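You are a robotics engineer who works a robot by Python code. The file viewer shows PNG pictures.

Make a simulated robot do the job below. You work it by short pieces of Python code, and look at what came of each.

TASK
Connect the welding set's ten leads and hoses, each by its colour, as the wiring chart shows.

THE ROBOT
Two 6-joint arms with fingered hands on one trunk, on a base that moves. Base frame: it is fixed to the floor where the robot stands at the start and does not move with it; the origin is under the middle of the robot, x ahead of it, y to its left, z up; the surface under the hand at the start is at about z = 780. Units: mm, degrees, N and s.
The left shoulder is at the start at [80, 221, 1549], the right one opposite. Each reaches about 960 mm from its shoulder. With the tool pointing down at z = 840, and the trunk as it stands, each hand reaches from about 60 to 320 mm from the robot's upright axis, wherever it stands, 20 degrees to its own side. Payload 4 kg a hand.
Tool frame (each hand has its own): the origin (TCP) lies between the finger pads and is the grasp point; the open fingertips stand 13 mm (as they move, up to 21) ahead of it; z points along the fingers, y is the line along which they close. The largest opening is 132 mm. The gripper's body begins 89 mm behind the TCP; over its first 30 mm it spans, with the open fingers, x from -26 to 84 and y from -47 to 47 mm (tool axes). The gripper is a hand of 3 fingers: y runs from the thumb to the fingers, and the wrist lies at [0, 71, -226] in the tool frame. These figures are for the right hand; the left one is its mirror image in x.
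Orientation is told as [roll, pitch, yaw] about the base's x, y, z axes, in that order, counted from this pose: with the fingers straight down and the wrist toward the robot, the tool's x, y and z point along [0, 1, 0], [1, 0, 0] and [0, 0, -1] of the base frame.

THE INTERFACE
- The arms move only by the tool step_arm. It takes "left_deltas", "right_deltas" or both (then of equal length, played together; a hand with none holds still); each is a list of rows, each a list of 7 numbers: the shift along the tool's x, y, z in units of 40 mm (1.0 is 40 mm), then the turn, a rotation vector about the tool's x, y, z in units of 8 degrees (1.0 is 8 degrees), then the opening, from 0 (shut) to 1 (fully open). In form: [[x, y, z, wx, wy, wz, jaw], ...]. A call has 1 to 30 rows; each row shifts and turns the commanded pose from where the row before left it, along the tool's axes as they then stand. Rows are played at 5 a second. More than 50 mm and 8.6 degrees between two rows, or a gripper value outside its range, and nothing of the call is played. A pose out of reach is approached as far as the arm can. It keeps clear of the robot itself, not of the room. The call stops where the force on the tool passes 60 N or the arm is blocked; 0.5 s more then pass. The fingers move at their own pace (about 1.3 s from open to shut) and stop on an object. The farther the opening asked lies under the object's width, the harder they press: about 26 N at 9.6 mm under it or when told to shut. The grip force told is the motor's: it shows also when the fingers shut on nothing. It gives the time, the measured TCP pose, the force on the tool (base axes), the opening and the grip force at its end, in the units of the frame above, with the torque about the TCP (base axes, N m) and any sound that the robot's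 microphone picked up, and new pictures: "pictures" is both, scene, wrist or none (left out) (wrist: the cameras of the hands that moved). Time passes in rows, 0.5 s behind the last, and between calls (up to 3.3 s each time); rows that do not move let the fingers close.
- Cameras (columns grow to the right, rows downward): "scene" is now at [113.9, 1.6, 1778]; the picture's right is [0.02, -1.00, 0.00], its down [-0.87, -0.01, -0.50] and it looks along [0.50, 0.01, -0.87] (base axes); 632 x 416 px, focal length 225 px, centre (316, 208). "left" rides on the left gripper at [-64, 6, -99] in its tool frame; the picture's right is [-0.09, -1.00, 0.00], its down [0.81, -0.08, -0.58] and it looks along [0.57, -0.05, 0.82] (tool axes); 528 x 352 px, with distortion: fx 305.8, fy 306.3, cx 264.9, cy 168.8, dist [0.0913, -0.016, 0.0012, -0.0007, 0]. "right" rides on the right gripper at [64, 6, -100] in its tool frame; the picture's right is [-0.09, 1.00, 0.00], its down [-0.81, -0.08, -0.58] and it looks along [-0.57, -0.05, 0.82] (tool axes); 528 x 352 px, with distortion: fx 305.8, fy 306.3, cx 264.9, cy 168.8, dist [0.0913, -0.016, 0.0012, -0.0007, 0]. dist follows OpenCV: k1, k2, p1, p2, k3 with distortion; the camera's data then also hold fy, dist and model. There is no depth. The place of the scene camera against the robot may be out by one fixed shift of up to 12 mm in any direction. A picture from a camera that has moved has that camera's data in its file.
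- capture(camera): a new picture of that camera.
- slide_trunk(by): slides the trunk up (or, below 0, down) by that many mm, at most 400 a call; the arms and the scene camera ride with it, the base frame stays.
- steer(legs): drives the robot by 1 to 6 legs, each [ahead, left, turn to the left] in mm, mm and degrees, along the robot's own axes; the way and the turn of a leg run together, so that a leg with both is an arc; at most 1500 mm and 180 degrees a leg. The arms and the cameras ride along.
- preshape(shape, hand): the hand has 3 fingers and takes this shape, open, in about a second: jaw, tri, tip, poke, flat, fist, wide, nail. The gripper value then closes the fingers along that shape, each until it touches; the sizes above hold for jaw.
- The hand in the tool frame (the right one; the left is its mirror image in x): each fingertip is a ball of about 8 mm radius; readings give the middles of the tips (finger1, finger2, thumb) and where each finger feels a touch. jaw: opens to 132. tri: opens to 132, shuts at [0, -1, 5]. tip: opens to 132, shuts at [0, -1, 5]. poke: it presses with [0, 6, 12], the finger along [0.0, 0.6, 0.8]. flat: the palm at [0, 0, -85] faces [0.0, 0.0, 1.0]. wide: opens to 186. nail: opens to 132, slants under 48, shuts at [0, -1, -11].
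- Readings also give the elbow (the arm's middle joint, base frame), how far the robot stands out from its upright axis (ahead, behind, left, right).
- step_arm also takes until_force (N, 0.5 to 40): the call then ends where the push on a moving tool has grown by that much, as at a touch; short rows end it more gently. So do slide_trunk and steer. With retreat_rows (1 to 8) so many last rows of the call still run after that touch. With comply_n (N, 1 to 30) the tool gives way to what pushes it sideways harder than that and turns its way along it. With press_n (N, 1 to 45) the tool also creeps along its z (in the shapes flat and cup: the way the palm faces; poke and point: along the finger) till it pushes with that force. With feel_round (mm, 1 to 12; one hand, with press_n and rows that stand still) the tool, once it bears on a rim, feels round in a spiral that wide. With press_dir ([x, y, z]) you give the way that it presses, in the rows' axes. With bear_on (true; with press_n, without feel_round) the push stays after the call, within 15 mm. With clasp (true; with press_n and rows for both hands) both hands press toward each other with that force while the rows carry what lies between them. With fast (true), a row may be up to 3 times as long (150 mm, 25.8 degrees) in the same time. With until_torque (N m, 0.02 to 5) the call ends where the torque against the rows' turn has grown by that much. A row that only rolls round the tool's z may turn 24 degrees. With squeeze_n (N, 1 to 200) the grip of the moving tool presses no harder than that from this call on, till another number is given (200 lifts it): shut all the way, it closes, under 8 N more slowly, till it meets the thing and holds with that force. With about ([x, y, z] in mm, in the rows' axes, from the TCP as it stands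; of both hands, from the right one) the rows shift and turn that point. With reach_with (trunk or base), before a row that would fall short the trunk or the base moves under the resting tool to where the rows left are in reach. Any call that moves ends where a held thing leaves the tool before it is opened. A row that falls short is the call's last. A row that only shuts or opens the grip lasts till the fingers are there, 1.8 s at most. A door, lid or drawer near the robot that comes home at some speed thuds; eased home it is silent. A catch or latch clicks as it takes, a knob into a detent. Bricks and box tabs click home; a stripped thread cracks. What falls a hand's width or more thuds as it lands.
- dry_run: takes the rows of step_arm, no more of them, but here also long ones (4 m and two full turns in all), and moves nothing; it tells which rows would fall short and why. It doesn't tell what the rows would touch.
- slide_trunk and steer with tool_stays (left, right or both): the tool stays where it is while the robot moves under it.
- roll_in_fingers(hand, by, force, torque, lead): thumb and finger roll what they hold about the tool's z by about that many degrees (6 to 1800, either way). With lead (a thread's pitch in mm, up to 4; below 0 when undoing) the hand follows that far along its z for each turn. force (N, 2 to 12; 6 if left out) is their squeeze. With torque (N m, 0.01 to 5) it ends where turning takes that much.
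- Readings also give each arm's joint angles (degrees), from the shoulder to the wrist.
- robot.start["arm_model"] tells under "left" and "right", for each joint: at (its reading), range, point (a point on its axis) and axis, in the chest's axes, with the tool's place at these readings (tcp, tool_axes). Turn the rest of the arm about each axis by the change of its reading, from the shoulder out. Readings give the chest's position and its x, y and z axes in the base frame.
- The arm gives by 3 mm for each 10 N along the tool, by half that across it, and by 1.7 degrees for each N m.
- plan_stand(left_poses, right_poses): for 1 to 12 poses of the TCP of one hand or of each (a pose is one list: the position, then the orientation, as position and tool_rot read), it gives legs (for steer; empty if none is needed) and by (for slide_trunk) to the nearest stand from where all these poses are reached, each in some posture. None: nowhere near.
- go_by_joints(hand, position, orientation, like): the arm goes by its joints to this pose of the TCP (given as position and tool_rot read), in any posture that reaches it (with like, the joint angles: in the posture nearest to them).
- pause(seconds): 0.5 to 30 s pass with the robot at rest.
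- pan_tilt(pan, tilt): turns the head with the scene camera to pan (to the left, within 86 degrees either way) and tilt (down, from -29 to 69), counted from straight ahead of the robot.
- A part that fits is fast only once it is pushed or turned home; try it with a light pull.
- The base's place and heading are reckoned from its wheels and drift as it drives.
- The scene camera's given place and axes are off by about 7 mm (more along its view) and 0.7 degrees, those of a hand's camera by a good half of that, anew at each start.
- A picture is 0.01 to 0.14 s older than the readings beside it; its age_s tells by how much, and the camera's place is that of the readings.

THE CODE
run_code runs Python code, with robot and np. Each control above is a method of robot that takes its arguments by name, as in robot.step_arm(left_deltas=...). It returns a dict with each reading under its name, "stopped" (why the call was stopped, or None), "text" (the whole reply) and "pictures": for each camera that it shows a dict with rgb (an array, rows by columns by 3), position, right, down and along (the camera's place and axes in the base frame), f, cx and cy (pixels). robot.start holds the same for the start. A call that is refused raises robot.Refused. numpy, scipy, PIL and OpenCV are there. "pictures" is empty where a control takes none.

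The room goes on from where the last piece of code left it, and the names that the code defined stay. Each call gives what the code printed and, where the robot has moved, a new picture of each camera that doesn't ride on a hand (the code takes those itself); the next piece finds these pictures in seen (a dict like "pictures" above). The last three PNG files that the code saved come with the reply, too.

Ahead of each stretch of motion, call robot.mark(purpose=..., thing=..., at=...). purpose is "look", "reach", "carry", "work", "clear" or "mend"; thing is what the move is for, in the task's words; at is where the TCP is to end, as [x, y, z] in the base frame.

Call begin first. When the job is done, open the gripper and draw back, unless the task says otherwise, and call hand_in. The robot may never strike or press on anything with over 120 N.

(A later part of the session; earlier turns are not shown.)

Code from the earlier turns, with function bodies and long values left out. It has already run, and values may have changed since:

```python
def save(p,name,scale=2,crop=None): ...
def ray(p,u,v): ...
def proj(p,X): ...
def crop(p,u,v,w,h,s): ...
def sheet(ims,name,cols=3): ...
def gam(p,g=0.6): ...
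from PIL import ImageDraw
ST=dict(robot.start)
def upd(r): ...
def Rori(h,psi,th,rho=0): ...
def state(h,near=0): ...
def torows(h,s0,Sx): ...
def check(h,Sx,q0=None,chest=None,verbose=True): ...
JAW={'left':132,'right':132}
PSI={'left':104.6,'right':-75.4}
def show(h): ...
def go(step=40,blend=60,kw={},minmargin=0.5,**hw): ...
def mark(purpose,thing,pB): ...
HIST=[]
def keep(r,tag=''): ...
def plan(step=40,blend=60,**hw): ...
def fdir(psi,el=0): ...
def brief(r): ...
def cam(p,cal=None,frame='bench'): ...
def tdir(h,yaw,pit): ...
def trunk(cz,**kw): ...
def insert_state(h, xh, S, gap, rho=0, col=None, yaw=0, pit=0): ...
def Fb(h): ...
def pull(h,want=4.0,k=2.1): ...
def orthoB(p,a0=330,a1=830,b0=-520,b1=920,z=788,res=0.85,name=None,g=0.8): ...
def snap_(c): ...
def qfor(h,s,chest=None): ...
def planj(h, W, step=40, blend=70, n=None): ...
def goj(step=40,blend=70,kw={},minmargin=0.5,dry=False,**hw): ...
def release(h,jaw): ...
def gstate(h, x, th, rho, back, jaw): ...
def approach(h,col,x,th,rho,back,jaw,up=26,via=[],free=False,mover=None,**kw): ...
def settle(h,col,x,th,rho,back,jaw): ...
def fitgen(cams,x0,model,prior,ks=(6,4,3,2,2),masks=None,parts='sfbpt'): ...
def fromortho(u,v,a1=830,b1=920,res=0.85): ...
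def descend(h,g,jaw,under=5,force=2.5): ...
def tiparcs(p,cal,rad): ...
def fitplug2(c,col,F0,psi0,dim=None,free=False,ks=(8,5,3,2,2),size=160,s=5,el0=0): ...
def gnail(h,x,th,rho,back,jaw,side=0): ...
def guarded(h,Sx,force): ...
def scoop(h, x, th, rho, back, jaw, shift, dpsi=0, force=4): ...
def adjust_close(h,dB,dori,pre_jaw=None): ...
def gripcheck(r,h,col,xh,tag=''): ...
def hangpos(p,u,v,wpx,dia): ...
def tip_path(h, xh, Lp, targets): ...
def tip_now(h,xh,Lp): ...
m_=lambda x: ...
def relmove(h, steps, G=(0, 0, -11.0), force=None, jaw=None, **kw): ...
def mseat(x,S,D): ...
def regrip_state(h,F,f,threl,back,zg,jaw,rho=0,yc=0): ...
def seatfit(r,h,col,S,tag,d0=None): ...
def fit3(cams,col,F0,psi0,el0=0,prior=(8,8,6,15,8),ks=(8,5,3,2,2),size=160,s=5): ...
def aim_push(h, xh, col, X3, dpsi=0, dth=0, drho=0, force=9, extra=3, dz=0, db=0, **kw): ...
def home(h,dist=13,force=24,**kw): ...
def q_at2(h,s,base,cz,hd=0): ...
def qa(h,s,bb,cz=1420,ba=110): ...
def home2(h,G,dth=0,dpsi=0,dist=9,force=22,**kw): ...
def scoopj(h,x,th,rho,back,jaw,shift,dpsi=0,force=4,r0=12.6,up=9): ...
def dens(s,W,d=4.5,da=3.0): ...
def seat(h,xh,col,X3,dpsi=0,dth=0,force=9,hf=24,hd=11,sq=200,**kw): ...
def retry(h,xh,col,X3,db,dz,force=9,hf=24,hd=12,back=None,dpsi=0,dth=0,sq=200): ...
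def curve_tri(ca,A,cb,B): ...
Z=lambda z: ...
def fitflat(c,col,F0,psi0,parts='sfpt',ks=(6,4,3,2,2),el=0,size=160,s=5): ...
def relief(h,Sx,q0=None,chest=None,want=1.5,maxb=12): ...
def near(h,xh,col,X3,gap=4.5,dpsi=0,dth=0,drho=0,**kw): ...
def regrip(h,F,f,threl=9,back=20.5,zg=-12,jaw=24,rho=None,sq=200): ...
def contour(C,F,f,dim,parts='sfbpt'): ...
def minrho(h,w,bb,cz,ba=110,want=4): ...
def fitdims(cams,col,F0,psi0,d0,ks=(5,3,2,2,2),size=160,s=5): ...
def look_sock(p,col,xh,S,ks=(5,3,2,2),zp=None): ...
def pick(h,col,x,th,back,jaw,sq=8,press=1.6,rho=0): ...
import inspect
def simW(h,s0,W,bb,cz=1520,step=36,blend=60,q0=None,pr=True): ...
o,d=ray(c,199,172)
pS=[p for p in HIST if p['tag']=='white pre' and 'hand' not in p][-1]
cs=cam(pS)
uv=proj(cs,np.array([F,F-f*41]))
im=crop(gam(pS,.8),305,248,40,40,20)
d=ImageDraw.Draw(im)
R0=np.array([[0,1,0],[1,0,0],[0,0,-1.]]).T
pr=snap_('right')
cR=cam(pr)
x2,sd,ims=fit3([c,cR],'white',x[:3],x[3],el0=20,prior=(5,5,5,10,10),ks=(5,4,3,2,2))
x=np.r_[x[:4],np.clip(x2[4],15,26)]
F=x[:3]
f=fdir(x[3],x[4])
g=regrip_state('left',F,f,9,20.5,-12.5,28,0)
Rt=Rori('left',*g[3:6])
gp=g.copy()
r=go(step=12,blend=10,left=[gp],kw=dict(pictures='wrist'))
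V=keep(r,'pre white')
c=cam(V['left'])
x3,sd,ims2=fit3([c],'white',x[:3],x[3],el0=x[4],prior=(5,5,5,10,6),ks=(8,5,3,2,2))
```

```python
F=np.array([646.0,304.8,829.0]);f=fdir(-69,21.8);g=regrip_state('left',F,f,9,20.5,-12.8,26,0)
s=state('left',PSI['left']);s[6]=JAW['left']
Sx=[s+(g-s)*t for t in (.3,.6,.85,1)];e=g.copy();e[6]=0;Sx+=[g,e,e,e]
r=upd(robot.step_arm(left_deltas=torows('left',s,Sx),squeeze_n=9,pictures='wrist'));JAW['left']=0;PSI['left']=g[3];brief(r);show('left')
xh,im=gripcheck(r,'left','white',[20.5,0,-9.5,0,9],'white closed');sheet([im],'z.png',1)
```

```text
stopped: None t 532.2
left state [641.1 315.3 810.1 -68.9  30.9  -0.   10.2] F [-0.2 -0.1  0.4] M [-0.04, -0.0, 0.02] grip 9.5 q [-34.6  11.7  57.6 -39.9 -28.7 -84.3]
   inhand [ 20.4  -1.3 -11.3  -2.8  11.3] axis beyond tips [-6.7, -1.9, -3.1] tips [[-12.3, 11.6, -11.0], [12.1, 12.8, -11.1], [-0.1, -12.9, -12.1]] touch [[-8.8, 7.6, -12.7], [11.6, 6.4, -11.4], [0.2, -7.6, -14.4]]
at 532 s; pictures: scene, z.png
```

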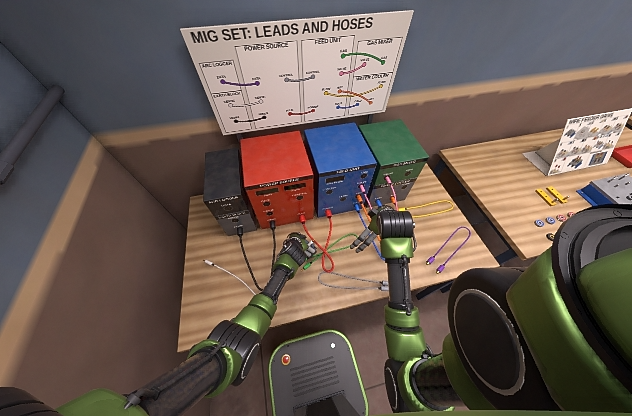

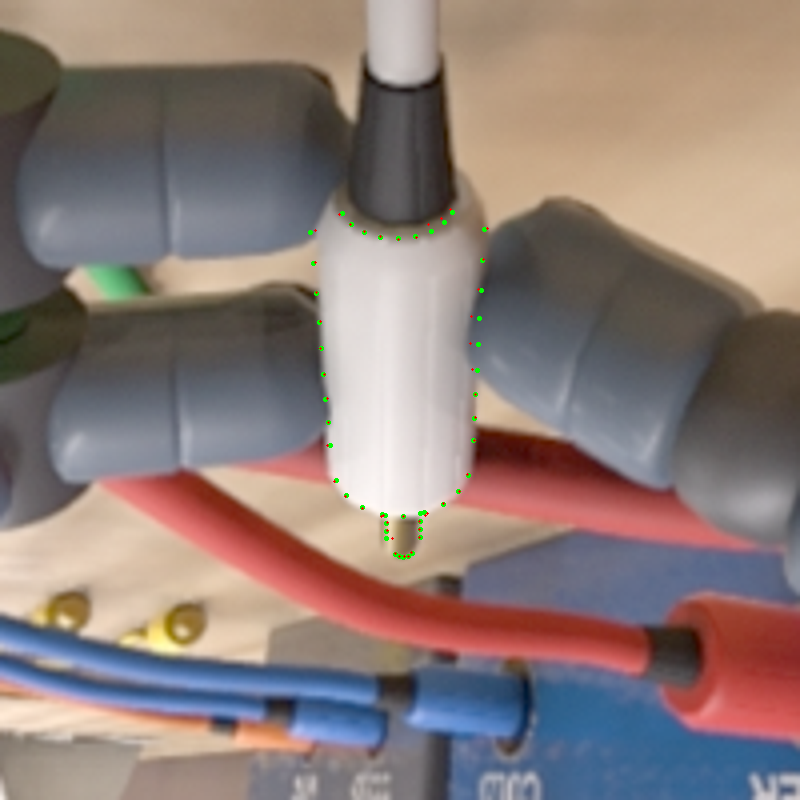

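```python
S=np.array([787,465,905.4])
gi=insert_state('left',xh,S,16.7+13,-6,pit=0.5);print(gi)
mark('carry','white lead',insert_state('left',xh,S,0,-6))
W=[[652,338,858,-58,26,0,0],[695,425,900,-22,16,-4,0],gi]
r=go(step=28,blend=40,left=W,kw=dict(pictures='both',squeeze_n=8))
V=keep(r,'white pre');xh,X3,tip,f=look_sock(V['left'],'white',xh,S,ks=(8,5,3,2,2));save(V['left'],'l.png',2);print(r.get('left_touch'),ST['left_fingertips'])
```

```text
[739.6 463.  890.3  -2.9  12.1  -6.    0. ]
left rows 16 ik err 0.0 min margin 30.9 at 15 [-23.4  30.4  49.1 -35.7 -84.1 -59.3] end [-23.4  30.4  49.1 -35.7 -84.1 -59.3] clear [ 40.   45.7 109.7  30.4  45.1 345.2 211.3]
stopped: None t 535.9
left state [740.6 464.3 890.4  -3.   12.1  -5.8   8.9] F [-0.6 -0.7  0.9] M [0.01, -0.03, -0.02] grip 7.6 q [-23.6  29.2  51.5 -35.8 -85.  -59.9]
inhand [ 20.5  -1.7 -11.2  -2.2   8.2] | socket [787.  464.  906.9] by size [790.2 463.6 905.2] good 0.92 | tip [775.1 466.  906.2] dir [-0.4  3.6] | miss [11.9 -2.   0.7] [15.1 -2.4 -0.9]
[[-9.0, 6.8, -12.0], [10.7, 6.1, -11.0], [0.3, -6.7, -13.0]] [[-12.3, 11.6, -11.0], [12.2, 12.2, -10.8], [0.5, -13.9, -11.7]]
at 536 s; pictures: scene, z.png, l.png
```

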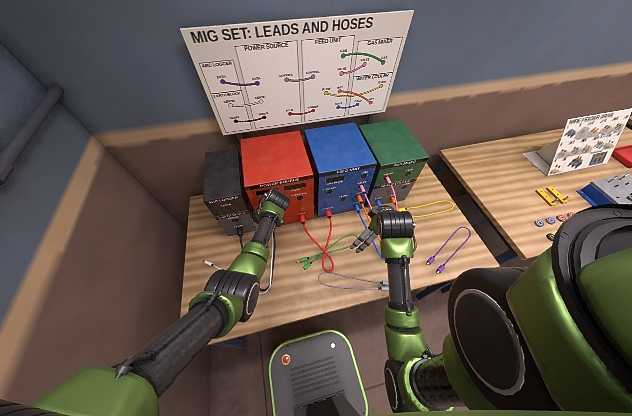

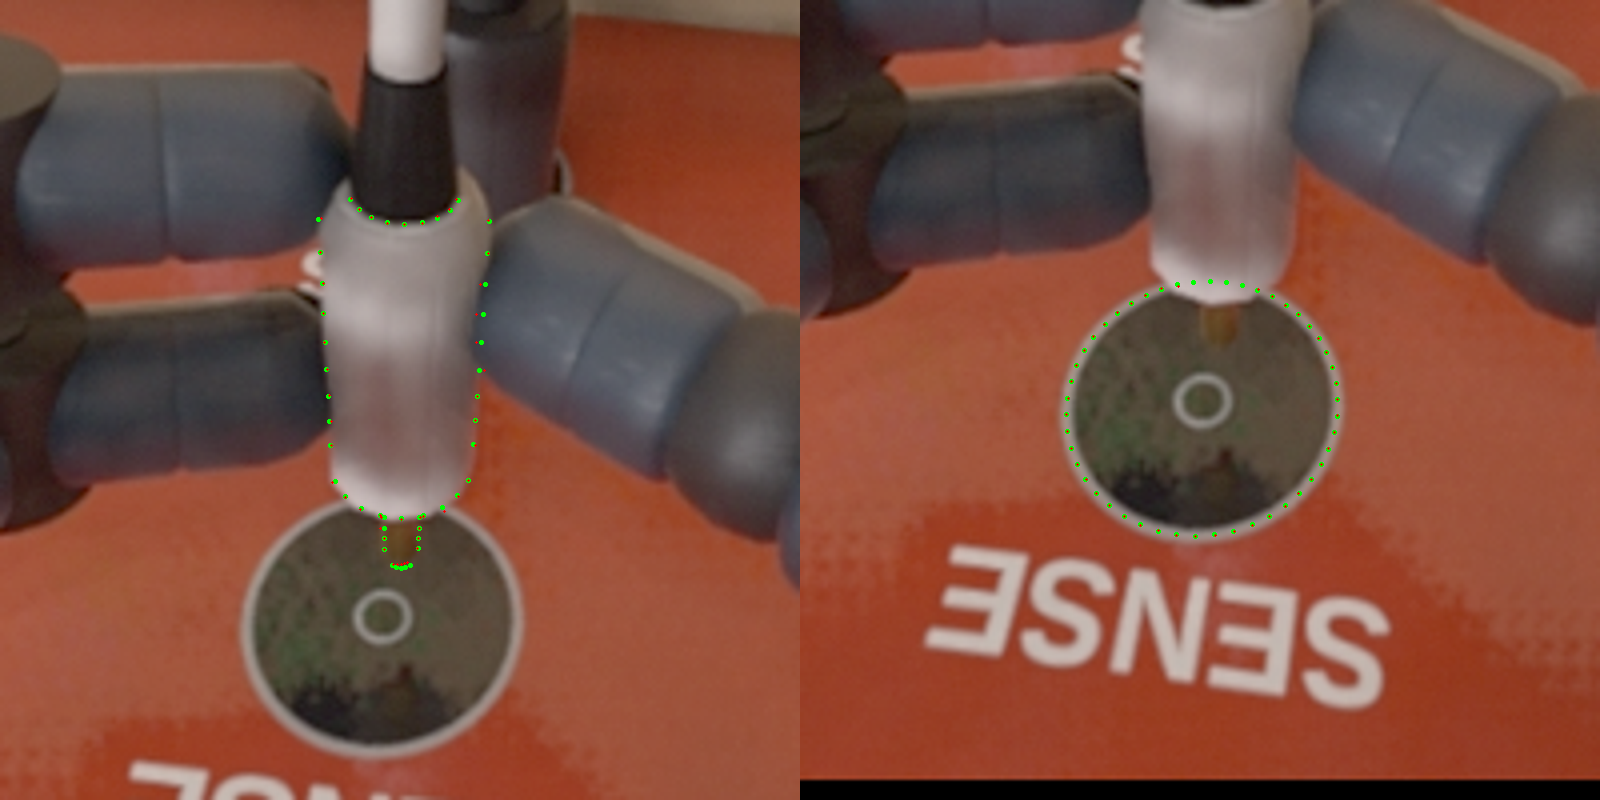

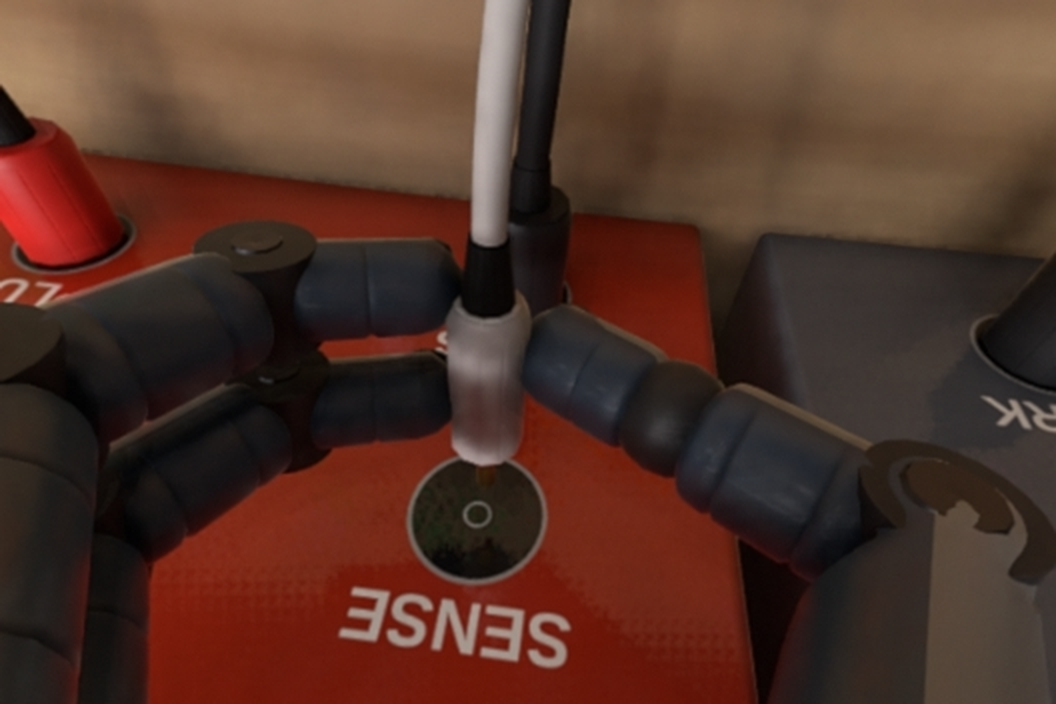

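```python
X3=np.array([789.5,463.7,905.6])
mark('work','white lead',insert_state('left',xh,X3,0,-6))
xh,X3b,tip,f=near('left',xh,'white',X3,4.0,dth=-3.0,dpsi=0.4)
u,v=proj(cam(HIST[-1]),X3b)[0];print(u,v);crop(gam(HIST[-1],.6),u,v,50,50,16).save('s.png')
```

```text
stopped: None t 536.9
left state [748.7 462.7 890.5  -2.7   9.3  -5.8   8.9] F [ 0.6 -0.2  0.4] M [-0.01, -0.04, -0.01] grip 8.0 q [-23.   33.9  43.9 -34.9 -84.4 -60.3]
   touch [[-9.3, 6.7, -12.1], [10.7, 6.5, -11.1], [-0.7, -6.9, -13.4]] tips [[-12.3, 11.6, -11.0], [12.2, 12.2, -10.8], [0.5, -13.9, -11.7]] front 771.5
inhand [ 20.   -1.7 -11.6  -2.2   8.5] | socket [789.5 463.7 904.4] by size [789.  463.7 904.8] good 0.85 | tip [783.7 464.4 904.8] dir [-0.4  0.6] | miss [ 5.8 -0.7 -0.4] [ 5.2 -0.6 -0.1]
241.48908811043668 247.85817027354028
at 537 s; pictures: scene, z.png, s.png
```

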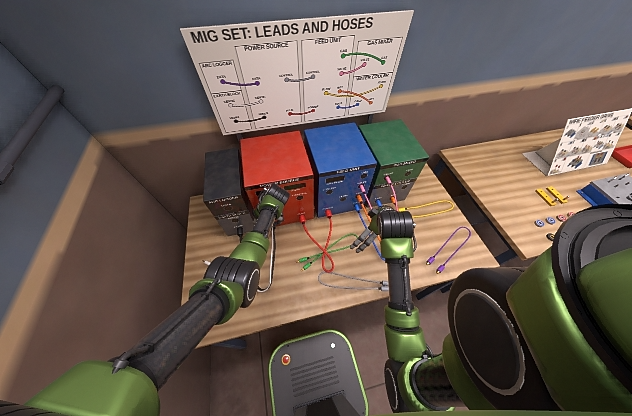

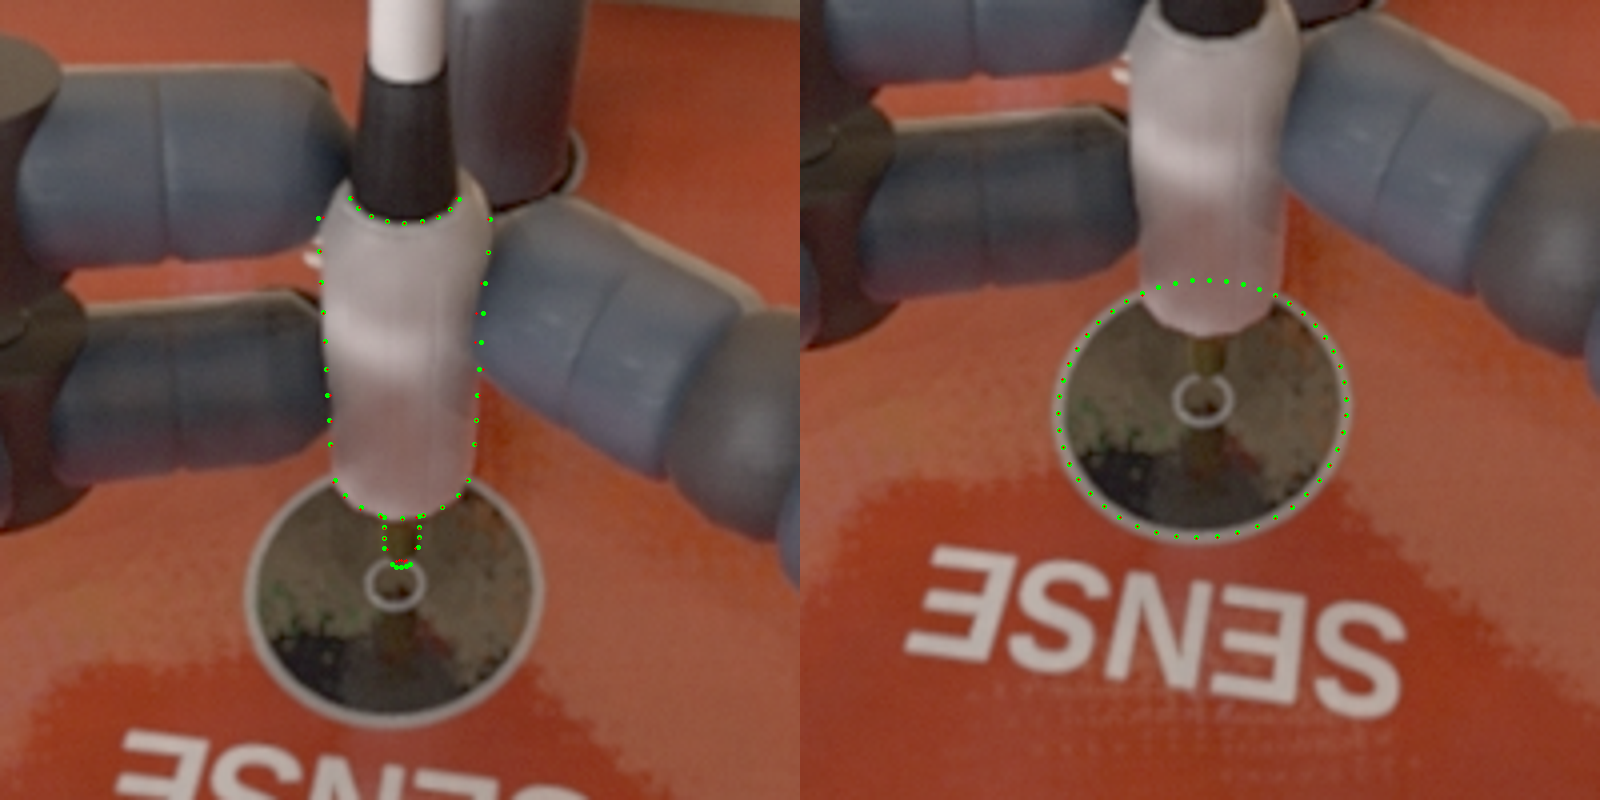

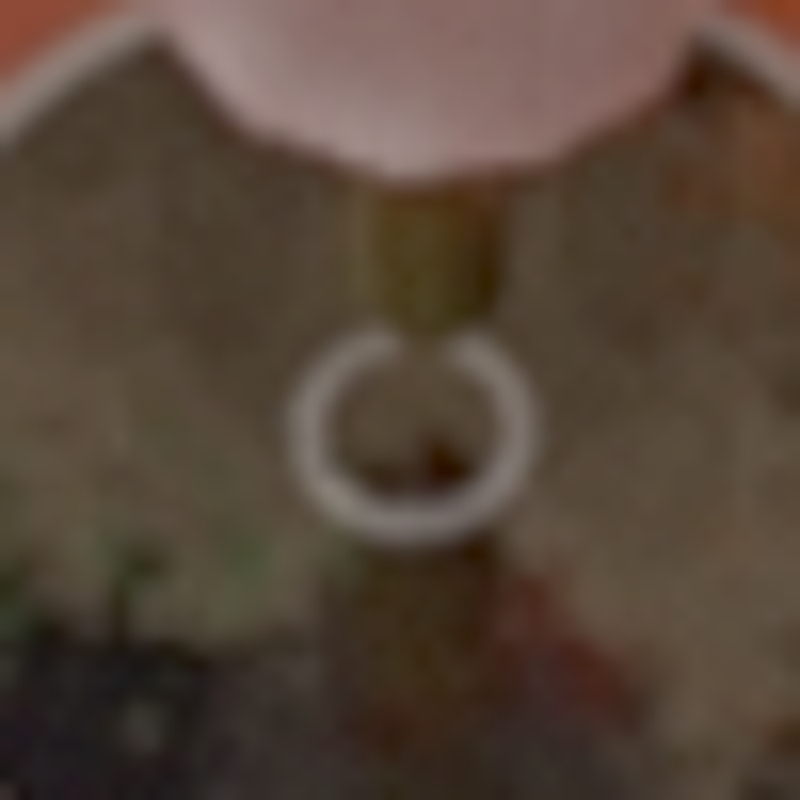

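```python
X3=X3b.copy();G=np.array(xh[:3])+tdir('left',xh[3],xh[4])*16.7
s0=state('left')
r=relmove('left',[[0.8,-0.5,0.7,0.3,-0.3,0]]+[[1.2,0,0,0,0,0]]*4+[[1.8,0,0,0,0,0]]*7,G,6,squeeze_n=12)
print(state('left')[:3]-s0[:3])
V=keep(r,'white push');xh2,X3b,tip,f=look_sock(V['left'],'white',xh,X3)
```

```text
stopped: stopped in row 11 (left hand): the force on the tool changed by as much as was asked; the commanded pose now lies on the row's line, as far along as the tool got t 539.5
   stopped in row 11 (left hand): the force on the tool changed by as much as was asked; the commanded pose now lies on the row's line, as far along as the tool got
left state [761.7 459.7 890.8  -2.1   8.8  -5.7   8.6] F [-1.7  0.9 -0.9] M [-0.01, -0.03, 0.04] grip 11.9 q [-22.7  37.8  37.1 -35.  -82.6 -58.7]
   touch [[-8.7, 7.0, -13.1], [10.7, 6.2, -11.1], [0.8, -6.6, -12.4]] tips [[-12.3, 11.6, -11.0], [12.2, 12.2, -10.8], [-0.7, -12.6, -11.8]] front 784.5
[13.1 -3.   0.3]
inhand [ 20.2  -2.1 -12.4  -3.9   7.3] | socket [789.  462.7 905.6] by size [790.  462.6 904.9] good 0.77 | tip [796.1 462.9 906.1] dir [1.9 1.1] | miss [-7.1 -0.2 -0.5] [-6.1 -0.3 -1.2]
at 540 s; pictures: scene, z.png
```

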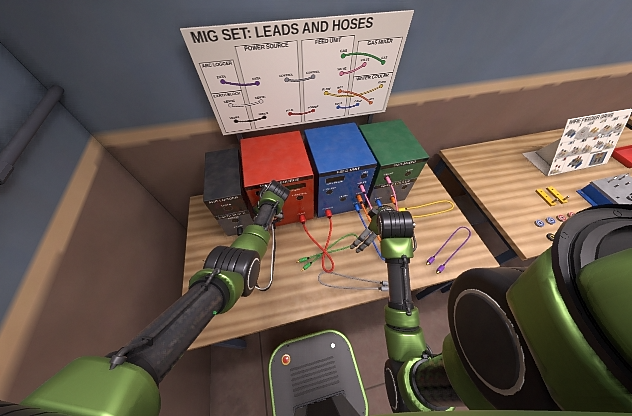

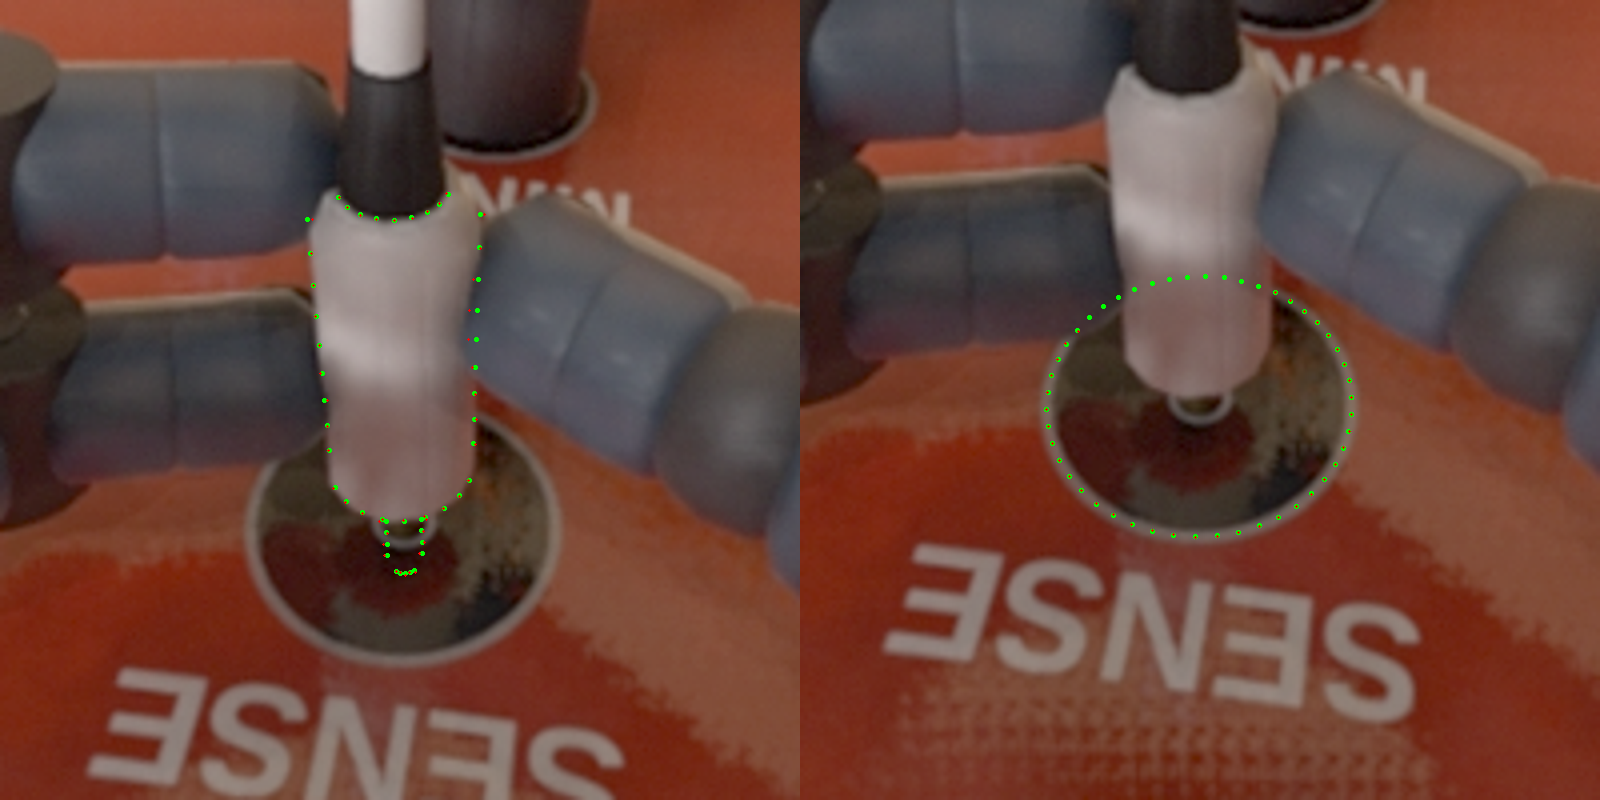

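```python
def home3(h,G,dist,force=20,db=0,dz=0,dpsi=0,dth=0,**kw):
    n=int(np.ceil(dist/1.5));st=[[dist/n,0,0,0,0,0] for _ in range(n)]
    for i in range(3): st[i][1:5]=[db/3,dz/3,dpsi/3,dth/3]
    r=relmove(h,st,G,force,**kw);PSI[h]=state(h,PSI[h])[3]
    ok=('snap' in r['text'] or 'click' in r['text']);print('   snapped',ok);return r,ok
xh=xh2
r,ok=home3('left',xh[:3],18,20,db=1.0,dpsi=-0.6,squeeze_n=200)
if ok: r=pull('left',3.4,2.0)
V=keep(r,'white home');save(V['left'],'l.png',2)
```

```text
stopped: stopped in row 12 (left hand): the force on the tool changed by as much as was asked; the commanded pose now lies on the row's line, as far along as the tool got t 542.7
   heard: snap
   stopped in row 12 (left hand): the force on the tool changed by as much as was asked; the commanded pose now lies on the row's line, as far along as the tool got
left state [769.7 462.4 888.1  -3.3   8.5  -5.4   9.6] F [-10.9   1.7   6. ] M [0.01, -0.17, -0.02] grip 25.7 q [-22.2  42.5  27.8 -35.9 -78.3 -57.5]
   touch [[-8.6, 8.1, -13.2], [10.9, 7.0, -13.5], [-0.1, -5.8, -14.0]] tips [[-12.3, 11.6, -11.0], [11.5, 12.1, -11.5], [-0.1, -11.0, -13.6]] front 795.6
   snapped True
stopped: None t 544.0
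left state [770.7 461.  888.9  -3.2   8.5  -5.6   9. ] F [10.1  1.5 -0.9] M [-0.01, 0.09, -0.02] grip 26.1 q [-22.4  39.9  33.4 -35.5 -80.6 -59. ]
   touch [[-9.5, 7.4, -13.0], [10.9, 6.5, -11.1], [0.2, -6.2, -14.4]]
   pull 10.1 N; moved 1.0
at 544 s; pictures: scene, l.png
```

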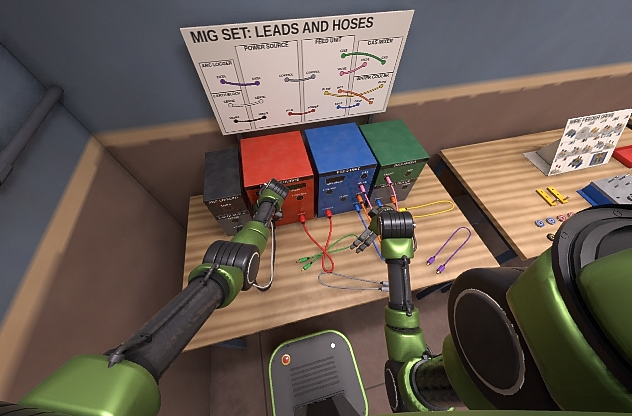

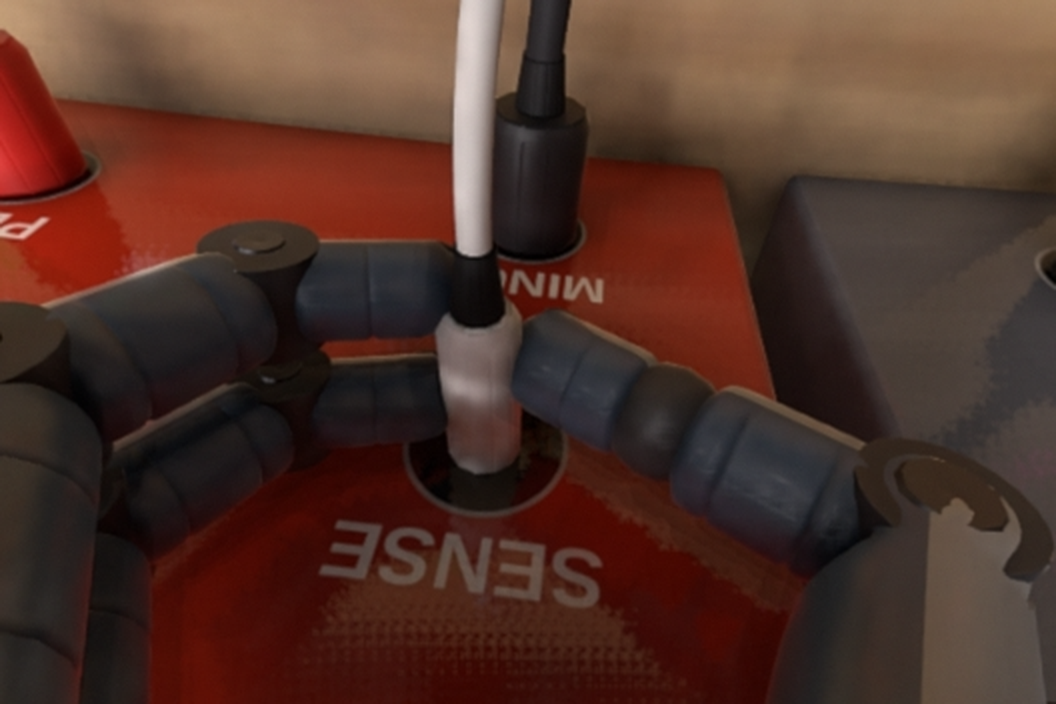

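```python
ps=snap_('scene');orthoB(ps,b0=300,b1=950,res=.6,name='o.png');cs=cam(ps)
crop(gam(ps,.8),207,262,40,40,20).save('s.png')
for ps_ in (45,55,65):
    xx=np.array([690,785,786.6,ps_])
    for bb,cz in ((417.6,1520),(417.6,1450),(417.6,1380),(550,1420)):
        print(ps_,bb,cz,'L',[qa('left',gnail('left',xx,7,rho,21,23),bb,cz,103.5) for rho in (0,)],'R',qa('right',gnail('right',xx,7,0,21,23),bb,cz,110))
```

```text
45 417.6 1520 L [None] R None
45 417.6 1450 L [([7, 28, 45, -34, -95, -46], 20)] R None
45 417.6 1380 L [([7, 24, 64, -36, -107, -54], 8)] R None
45 550 1420 L [([-8, 26, 54, -29, -108, -37], 7)] R None
55 417.6 1520 L [None] R None
55 417.6 1450 L [([7, 32, 37, -30, -98, -36], 17)] R None
55 417.6 1380 L [([7, 27, 59, -33, -111, -45], 4)] R None
55 550 1420 L [([-7, 29, 49, -24, -111, -27], 4)] R None
65 417.6 1520 L [None] R None
65 417.6 1450 L [([8, 38, 28, -25, -98, -26], 13)] R None
65 417.6 1380 L [([8, 30, 54, -28, -114, -35], 1)] R None
65 550 1420 L [([-6, 32, 43, -19, -112, -18], 3)] R None
at 544 s; pictures: o.png, s.png
```

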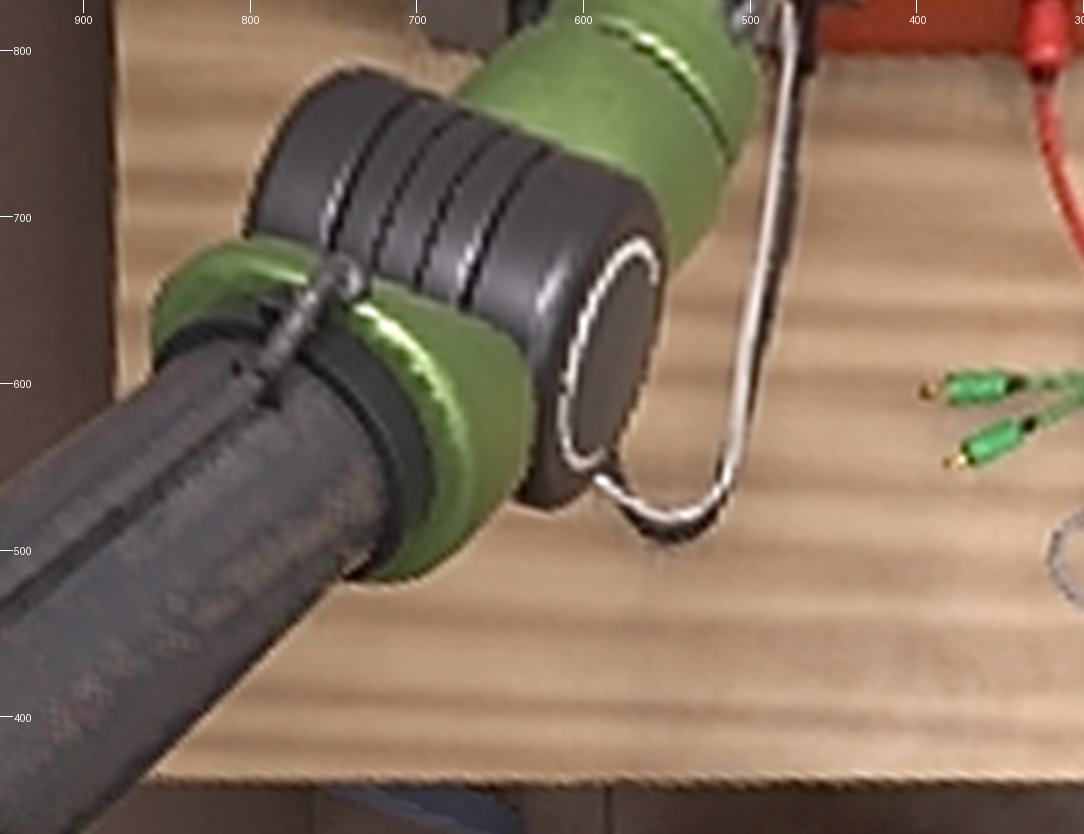

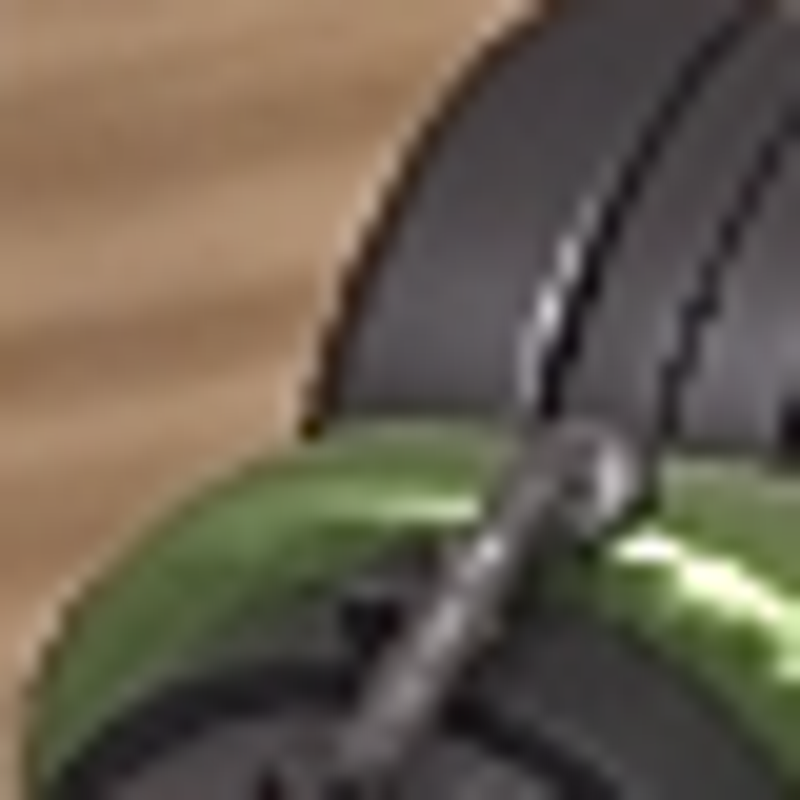

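```python
xg=np.array([688,781,786.6,53]);print(qa('left',gnail('left',xg,7,0,21,23),417.6,1462,103.5))
s=state('left',PSI['left'])
g1=gnail('left',xg,7,0,21,32);g1[2]+=50+58;g1[:3]-=8*fdir(xg[3])
W=[[s[0]-14,s[1],s[2]+38,s[3],10,-5,24],[700,600,950,18,10,-2,30],g1]
pl_=plan(38,50,left=W);Q,e,mg=check('left',pl_['left'][0]);assert e<2 and mg>1
mark('clear','white lead',s+[-14,0,38,0,0,0,0])
r=release('left',21)
mark('reach','white lead',gnail('left',xg,7,0,21,23))
r=go(step=38,blend=50,left=W,kw=dict(pictures='wrist'))
V=keep(r,'pre white2');c=cam(V['left']);save(V['left'],'l.png',2)
x,im2=fitplug2(c,'white',xg[:2],xg[3],ks=(20,14,10,6,4,3,2));print(x);sheet([im2],'z.png',1)
```

```text
([7, 33, 35, -31, -95, -36], 20)
left rows 12 ik err 0.0 min margin 7.3 at 8 [  -1.3   21.6   66.3  -35.2 -107.7  -51.1] end [   6.2   25.2   56.7  -32.1 -107.   -43.3] clear [  5.4   8.7  76.7   2.6   5.8 311.4 175.6]
stopped: None t 545.9
left state [769.3 460.8 891.1  -3.2   8.4  -5.6  20.8] F [ 1.4 -0.5  0.3] M [-0.02, 0.0, 0.02] grip 0.0 q [-22.4  40.5  32.2 -35.5 -80.2 -58.7]
   touch None
left rows 12 ik err 0.0 min margin 7.5 at 8 [  -1.3   21.9   65.6  -35.1 -107.5  -50.8] end [   6.2   25.5   55.9  -32.  -106.7  -43.1] clear [  6.5   9.8  77.8   3.8   7.2 313.1 177.3]
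stopped: None t 549.5
left state [666.9 759.2 886.3  53.1   6.8  -0.1  31. ] F [-1.1  0.1  0.6] M [-0.01, -0.0, 0.0] grip 0.1 q [   6.3   23.9   58.7  -32.  -107.7  -43.7]
[685.8 778.8 786.6  52.2  -2. ]
at 550 s; pictures: scene, l.png, z.png
```

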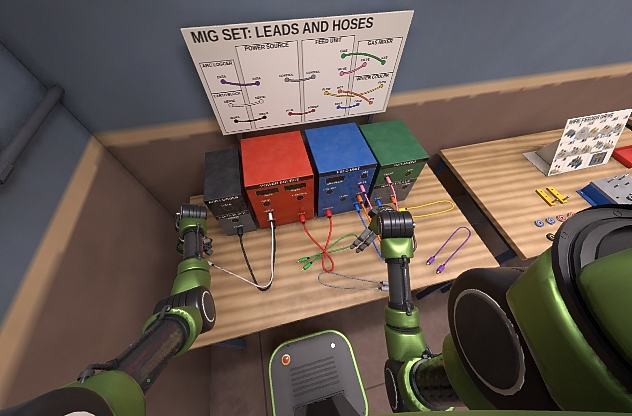

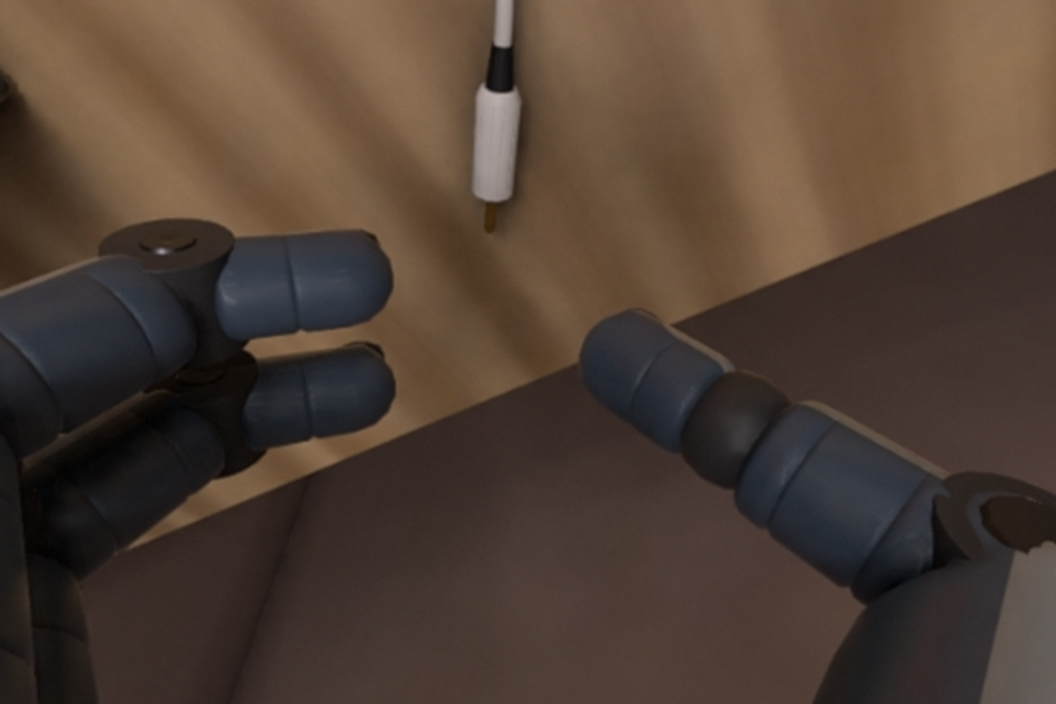

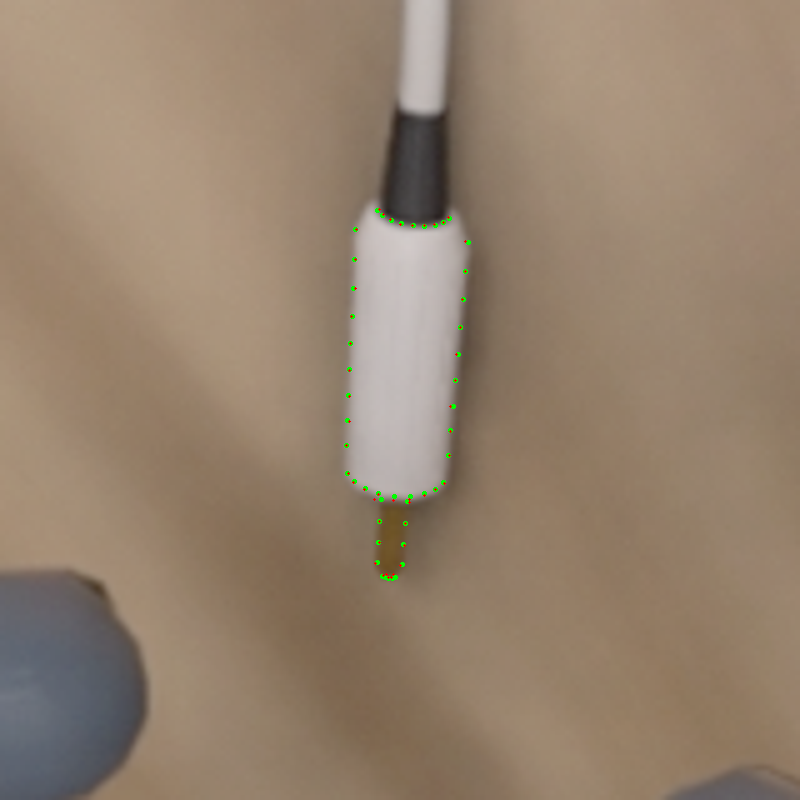

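```python
r=trunk(1458)
xs=x.copy();xs[4]=0
xh=pick('left','white',xs,7,20.8,23,sq=9,press=1.6);print(xh)
```

```text
stopped: None t 550.8
chest [211.6, 376.2, 1458.1]
left rows 15 ik err 0.0 min margin 8.7 at 0 [   6.2   25.3   55.5  -31.9 -106.3  -42.9] end [  6.5  31.1  37.6 -31.2 -95.4 -37.2] clear [103.8  71.3 133.6 116.4  22.7 319.5 184.1]
stopped: stopped in row 14 (left hand): the force on the tool changed by as much as was asked; the commanded pose now lies on the row's line, as far along as the tool got t 554.1
   stopped in row 14 (left hand): the force on the tool changed by as much as was asked; the commanded pose now lies on the row's line, as far along as the tool got
left state [672.3 764.5 779.2  52.6   7.2   0.2  22.8] F [-0.3 -0.3  1.6] M [0.02, 0.04, 0.04] grip 0.1 q [  6.5  29.3  41.9 -31.4 -97.6 -38. ]
   touch [[-15.7, 14.5, -3.1], None, [-4.9, -19.1, -1.0]]
[685.8 780.8 787.1  52.3   0.7]
   along -34.6 side -18.4 up 1.3
   along -10.2 side -17.6 up 5.0
   along -22.6 side 20.9 up 4.0
tip heights [788.4 792.1 791.1]
stopped: None t 555.6
left state [675.8 763.3 778.1  52.2   7.1   0.2  13.6] F [-1.4 -0.4  3. ] M [-0.02, 0.06, 0.02] grip 9.5 q [  6.4  30.1  40.2 -31.5 -96.7 -37.9]
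   touch [[-11.4, 9.1, -10.1], [11.1, 6.4, -10.1], [-1.2, -6.6, -10.6]] tips [[-11.5, 13.0, -12.0], [11.8, 13.0, -12.2], [-1.2, -13.9, -13.8]] front 767.5
   inhand [19.3 -0.3 -8.6 -0.1  8. ] axis beyond tips [-0.9, 2.5, 2.3] tips [[-11.5, 13.0, -12.0], [11.8, 13.0, -12.2], [-1.2, -13.9, -13.8]] touch [[-11.4, 9.1, -10.1], [11.1, 6.4, -10.1], [-1.2, -6.6, -10.6]]
[19.3 -0.3 -8.6 -0.1  8. ]
at 556 s; pictures: scene, z2.png
```

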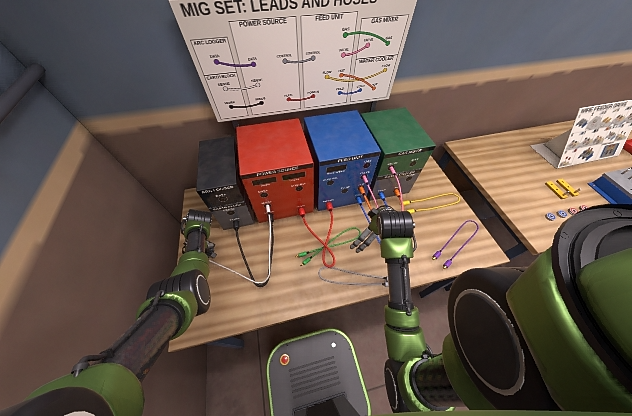

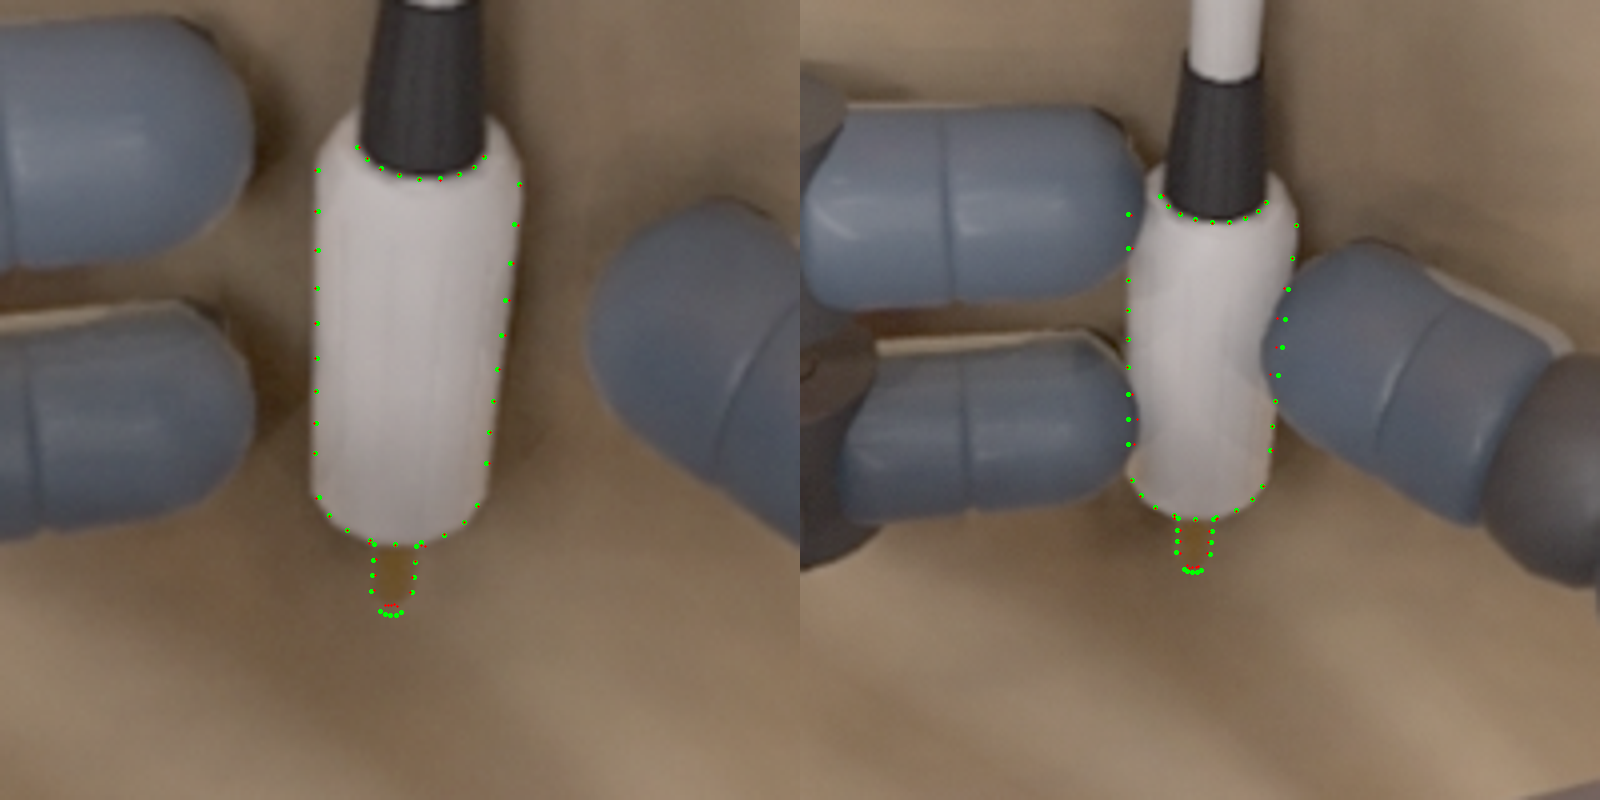

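```python
S=np.array([788.5,616.5,905.])
gi=insert_state('left',xh,S,16.7+12,-3,pit=0.5)
mark('carry','white lead',insert_state('left',xh,S,0,-3))
s=state('left',PSI['left'])
W=[[s[0]+2,s[1]-6,s[2]+36,48,10,0,0],[692,675,880,22,13,-1,0],gi]
r=go(step=28,blend=40,left=W,kw=dict(pictures='wrist',squeeze_n=7.5))
V=keep(r,'white2 pre');xh,X3,tip,f=look_sock(V['left'],'white',xh,S,ks=(8,5,3,2,2));print(r.get('left_touch'),ST['left_fingertips'])
u,v=proj(cam(HIST[-1]),X3)[0];crop(gam(HIST[-1],.6),u,v,50,50,16).save('s.png')
```

```text
left rows 13 ik err 0.0 min margin 12.4 at 3 [   1.1   21.1   64.4  -37.5 -102.6  -50.9] end [ -8.8  23.9  70.5 -37.8 -92.3 -80.5] clear [ 30.7  32.4 101.8  28.   21.8 325.2 187.3]
stopped: None t 558.7
left state [742.1 616.  894.2   0.    8.6  -3.   11.2] F [ 0.1  0.4 -0.2] M [0.03, -0.0, 0.02] grip 5.2 q [ -8.9  23.   72.1 -37.8 -92.8 -80.4]
inhand [17.8 -0.7 -8.6 -0.5  8.8] | socket [788.5 612.9 906.9] by size [790.2 612.8 905.9] good 0.96 | tip [774.8 616.9 903.9] dir [ 0.4 -0.3] | miss [13.7 -4.   2.9] [15.3 -4.1  2. ]
[[-9.6, 6.9, -11.1], [10.4, 7.4, -8.9], [0.3, -7.4, -10.1]] [[-12.2, 12.6, -11.6], [12.0, 13.1, -10.9], [-0.2, -13.1, -12.8]]
at 559 s; pictures: scene, z.png, s.png
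```

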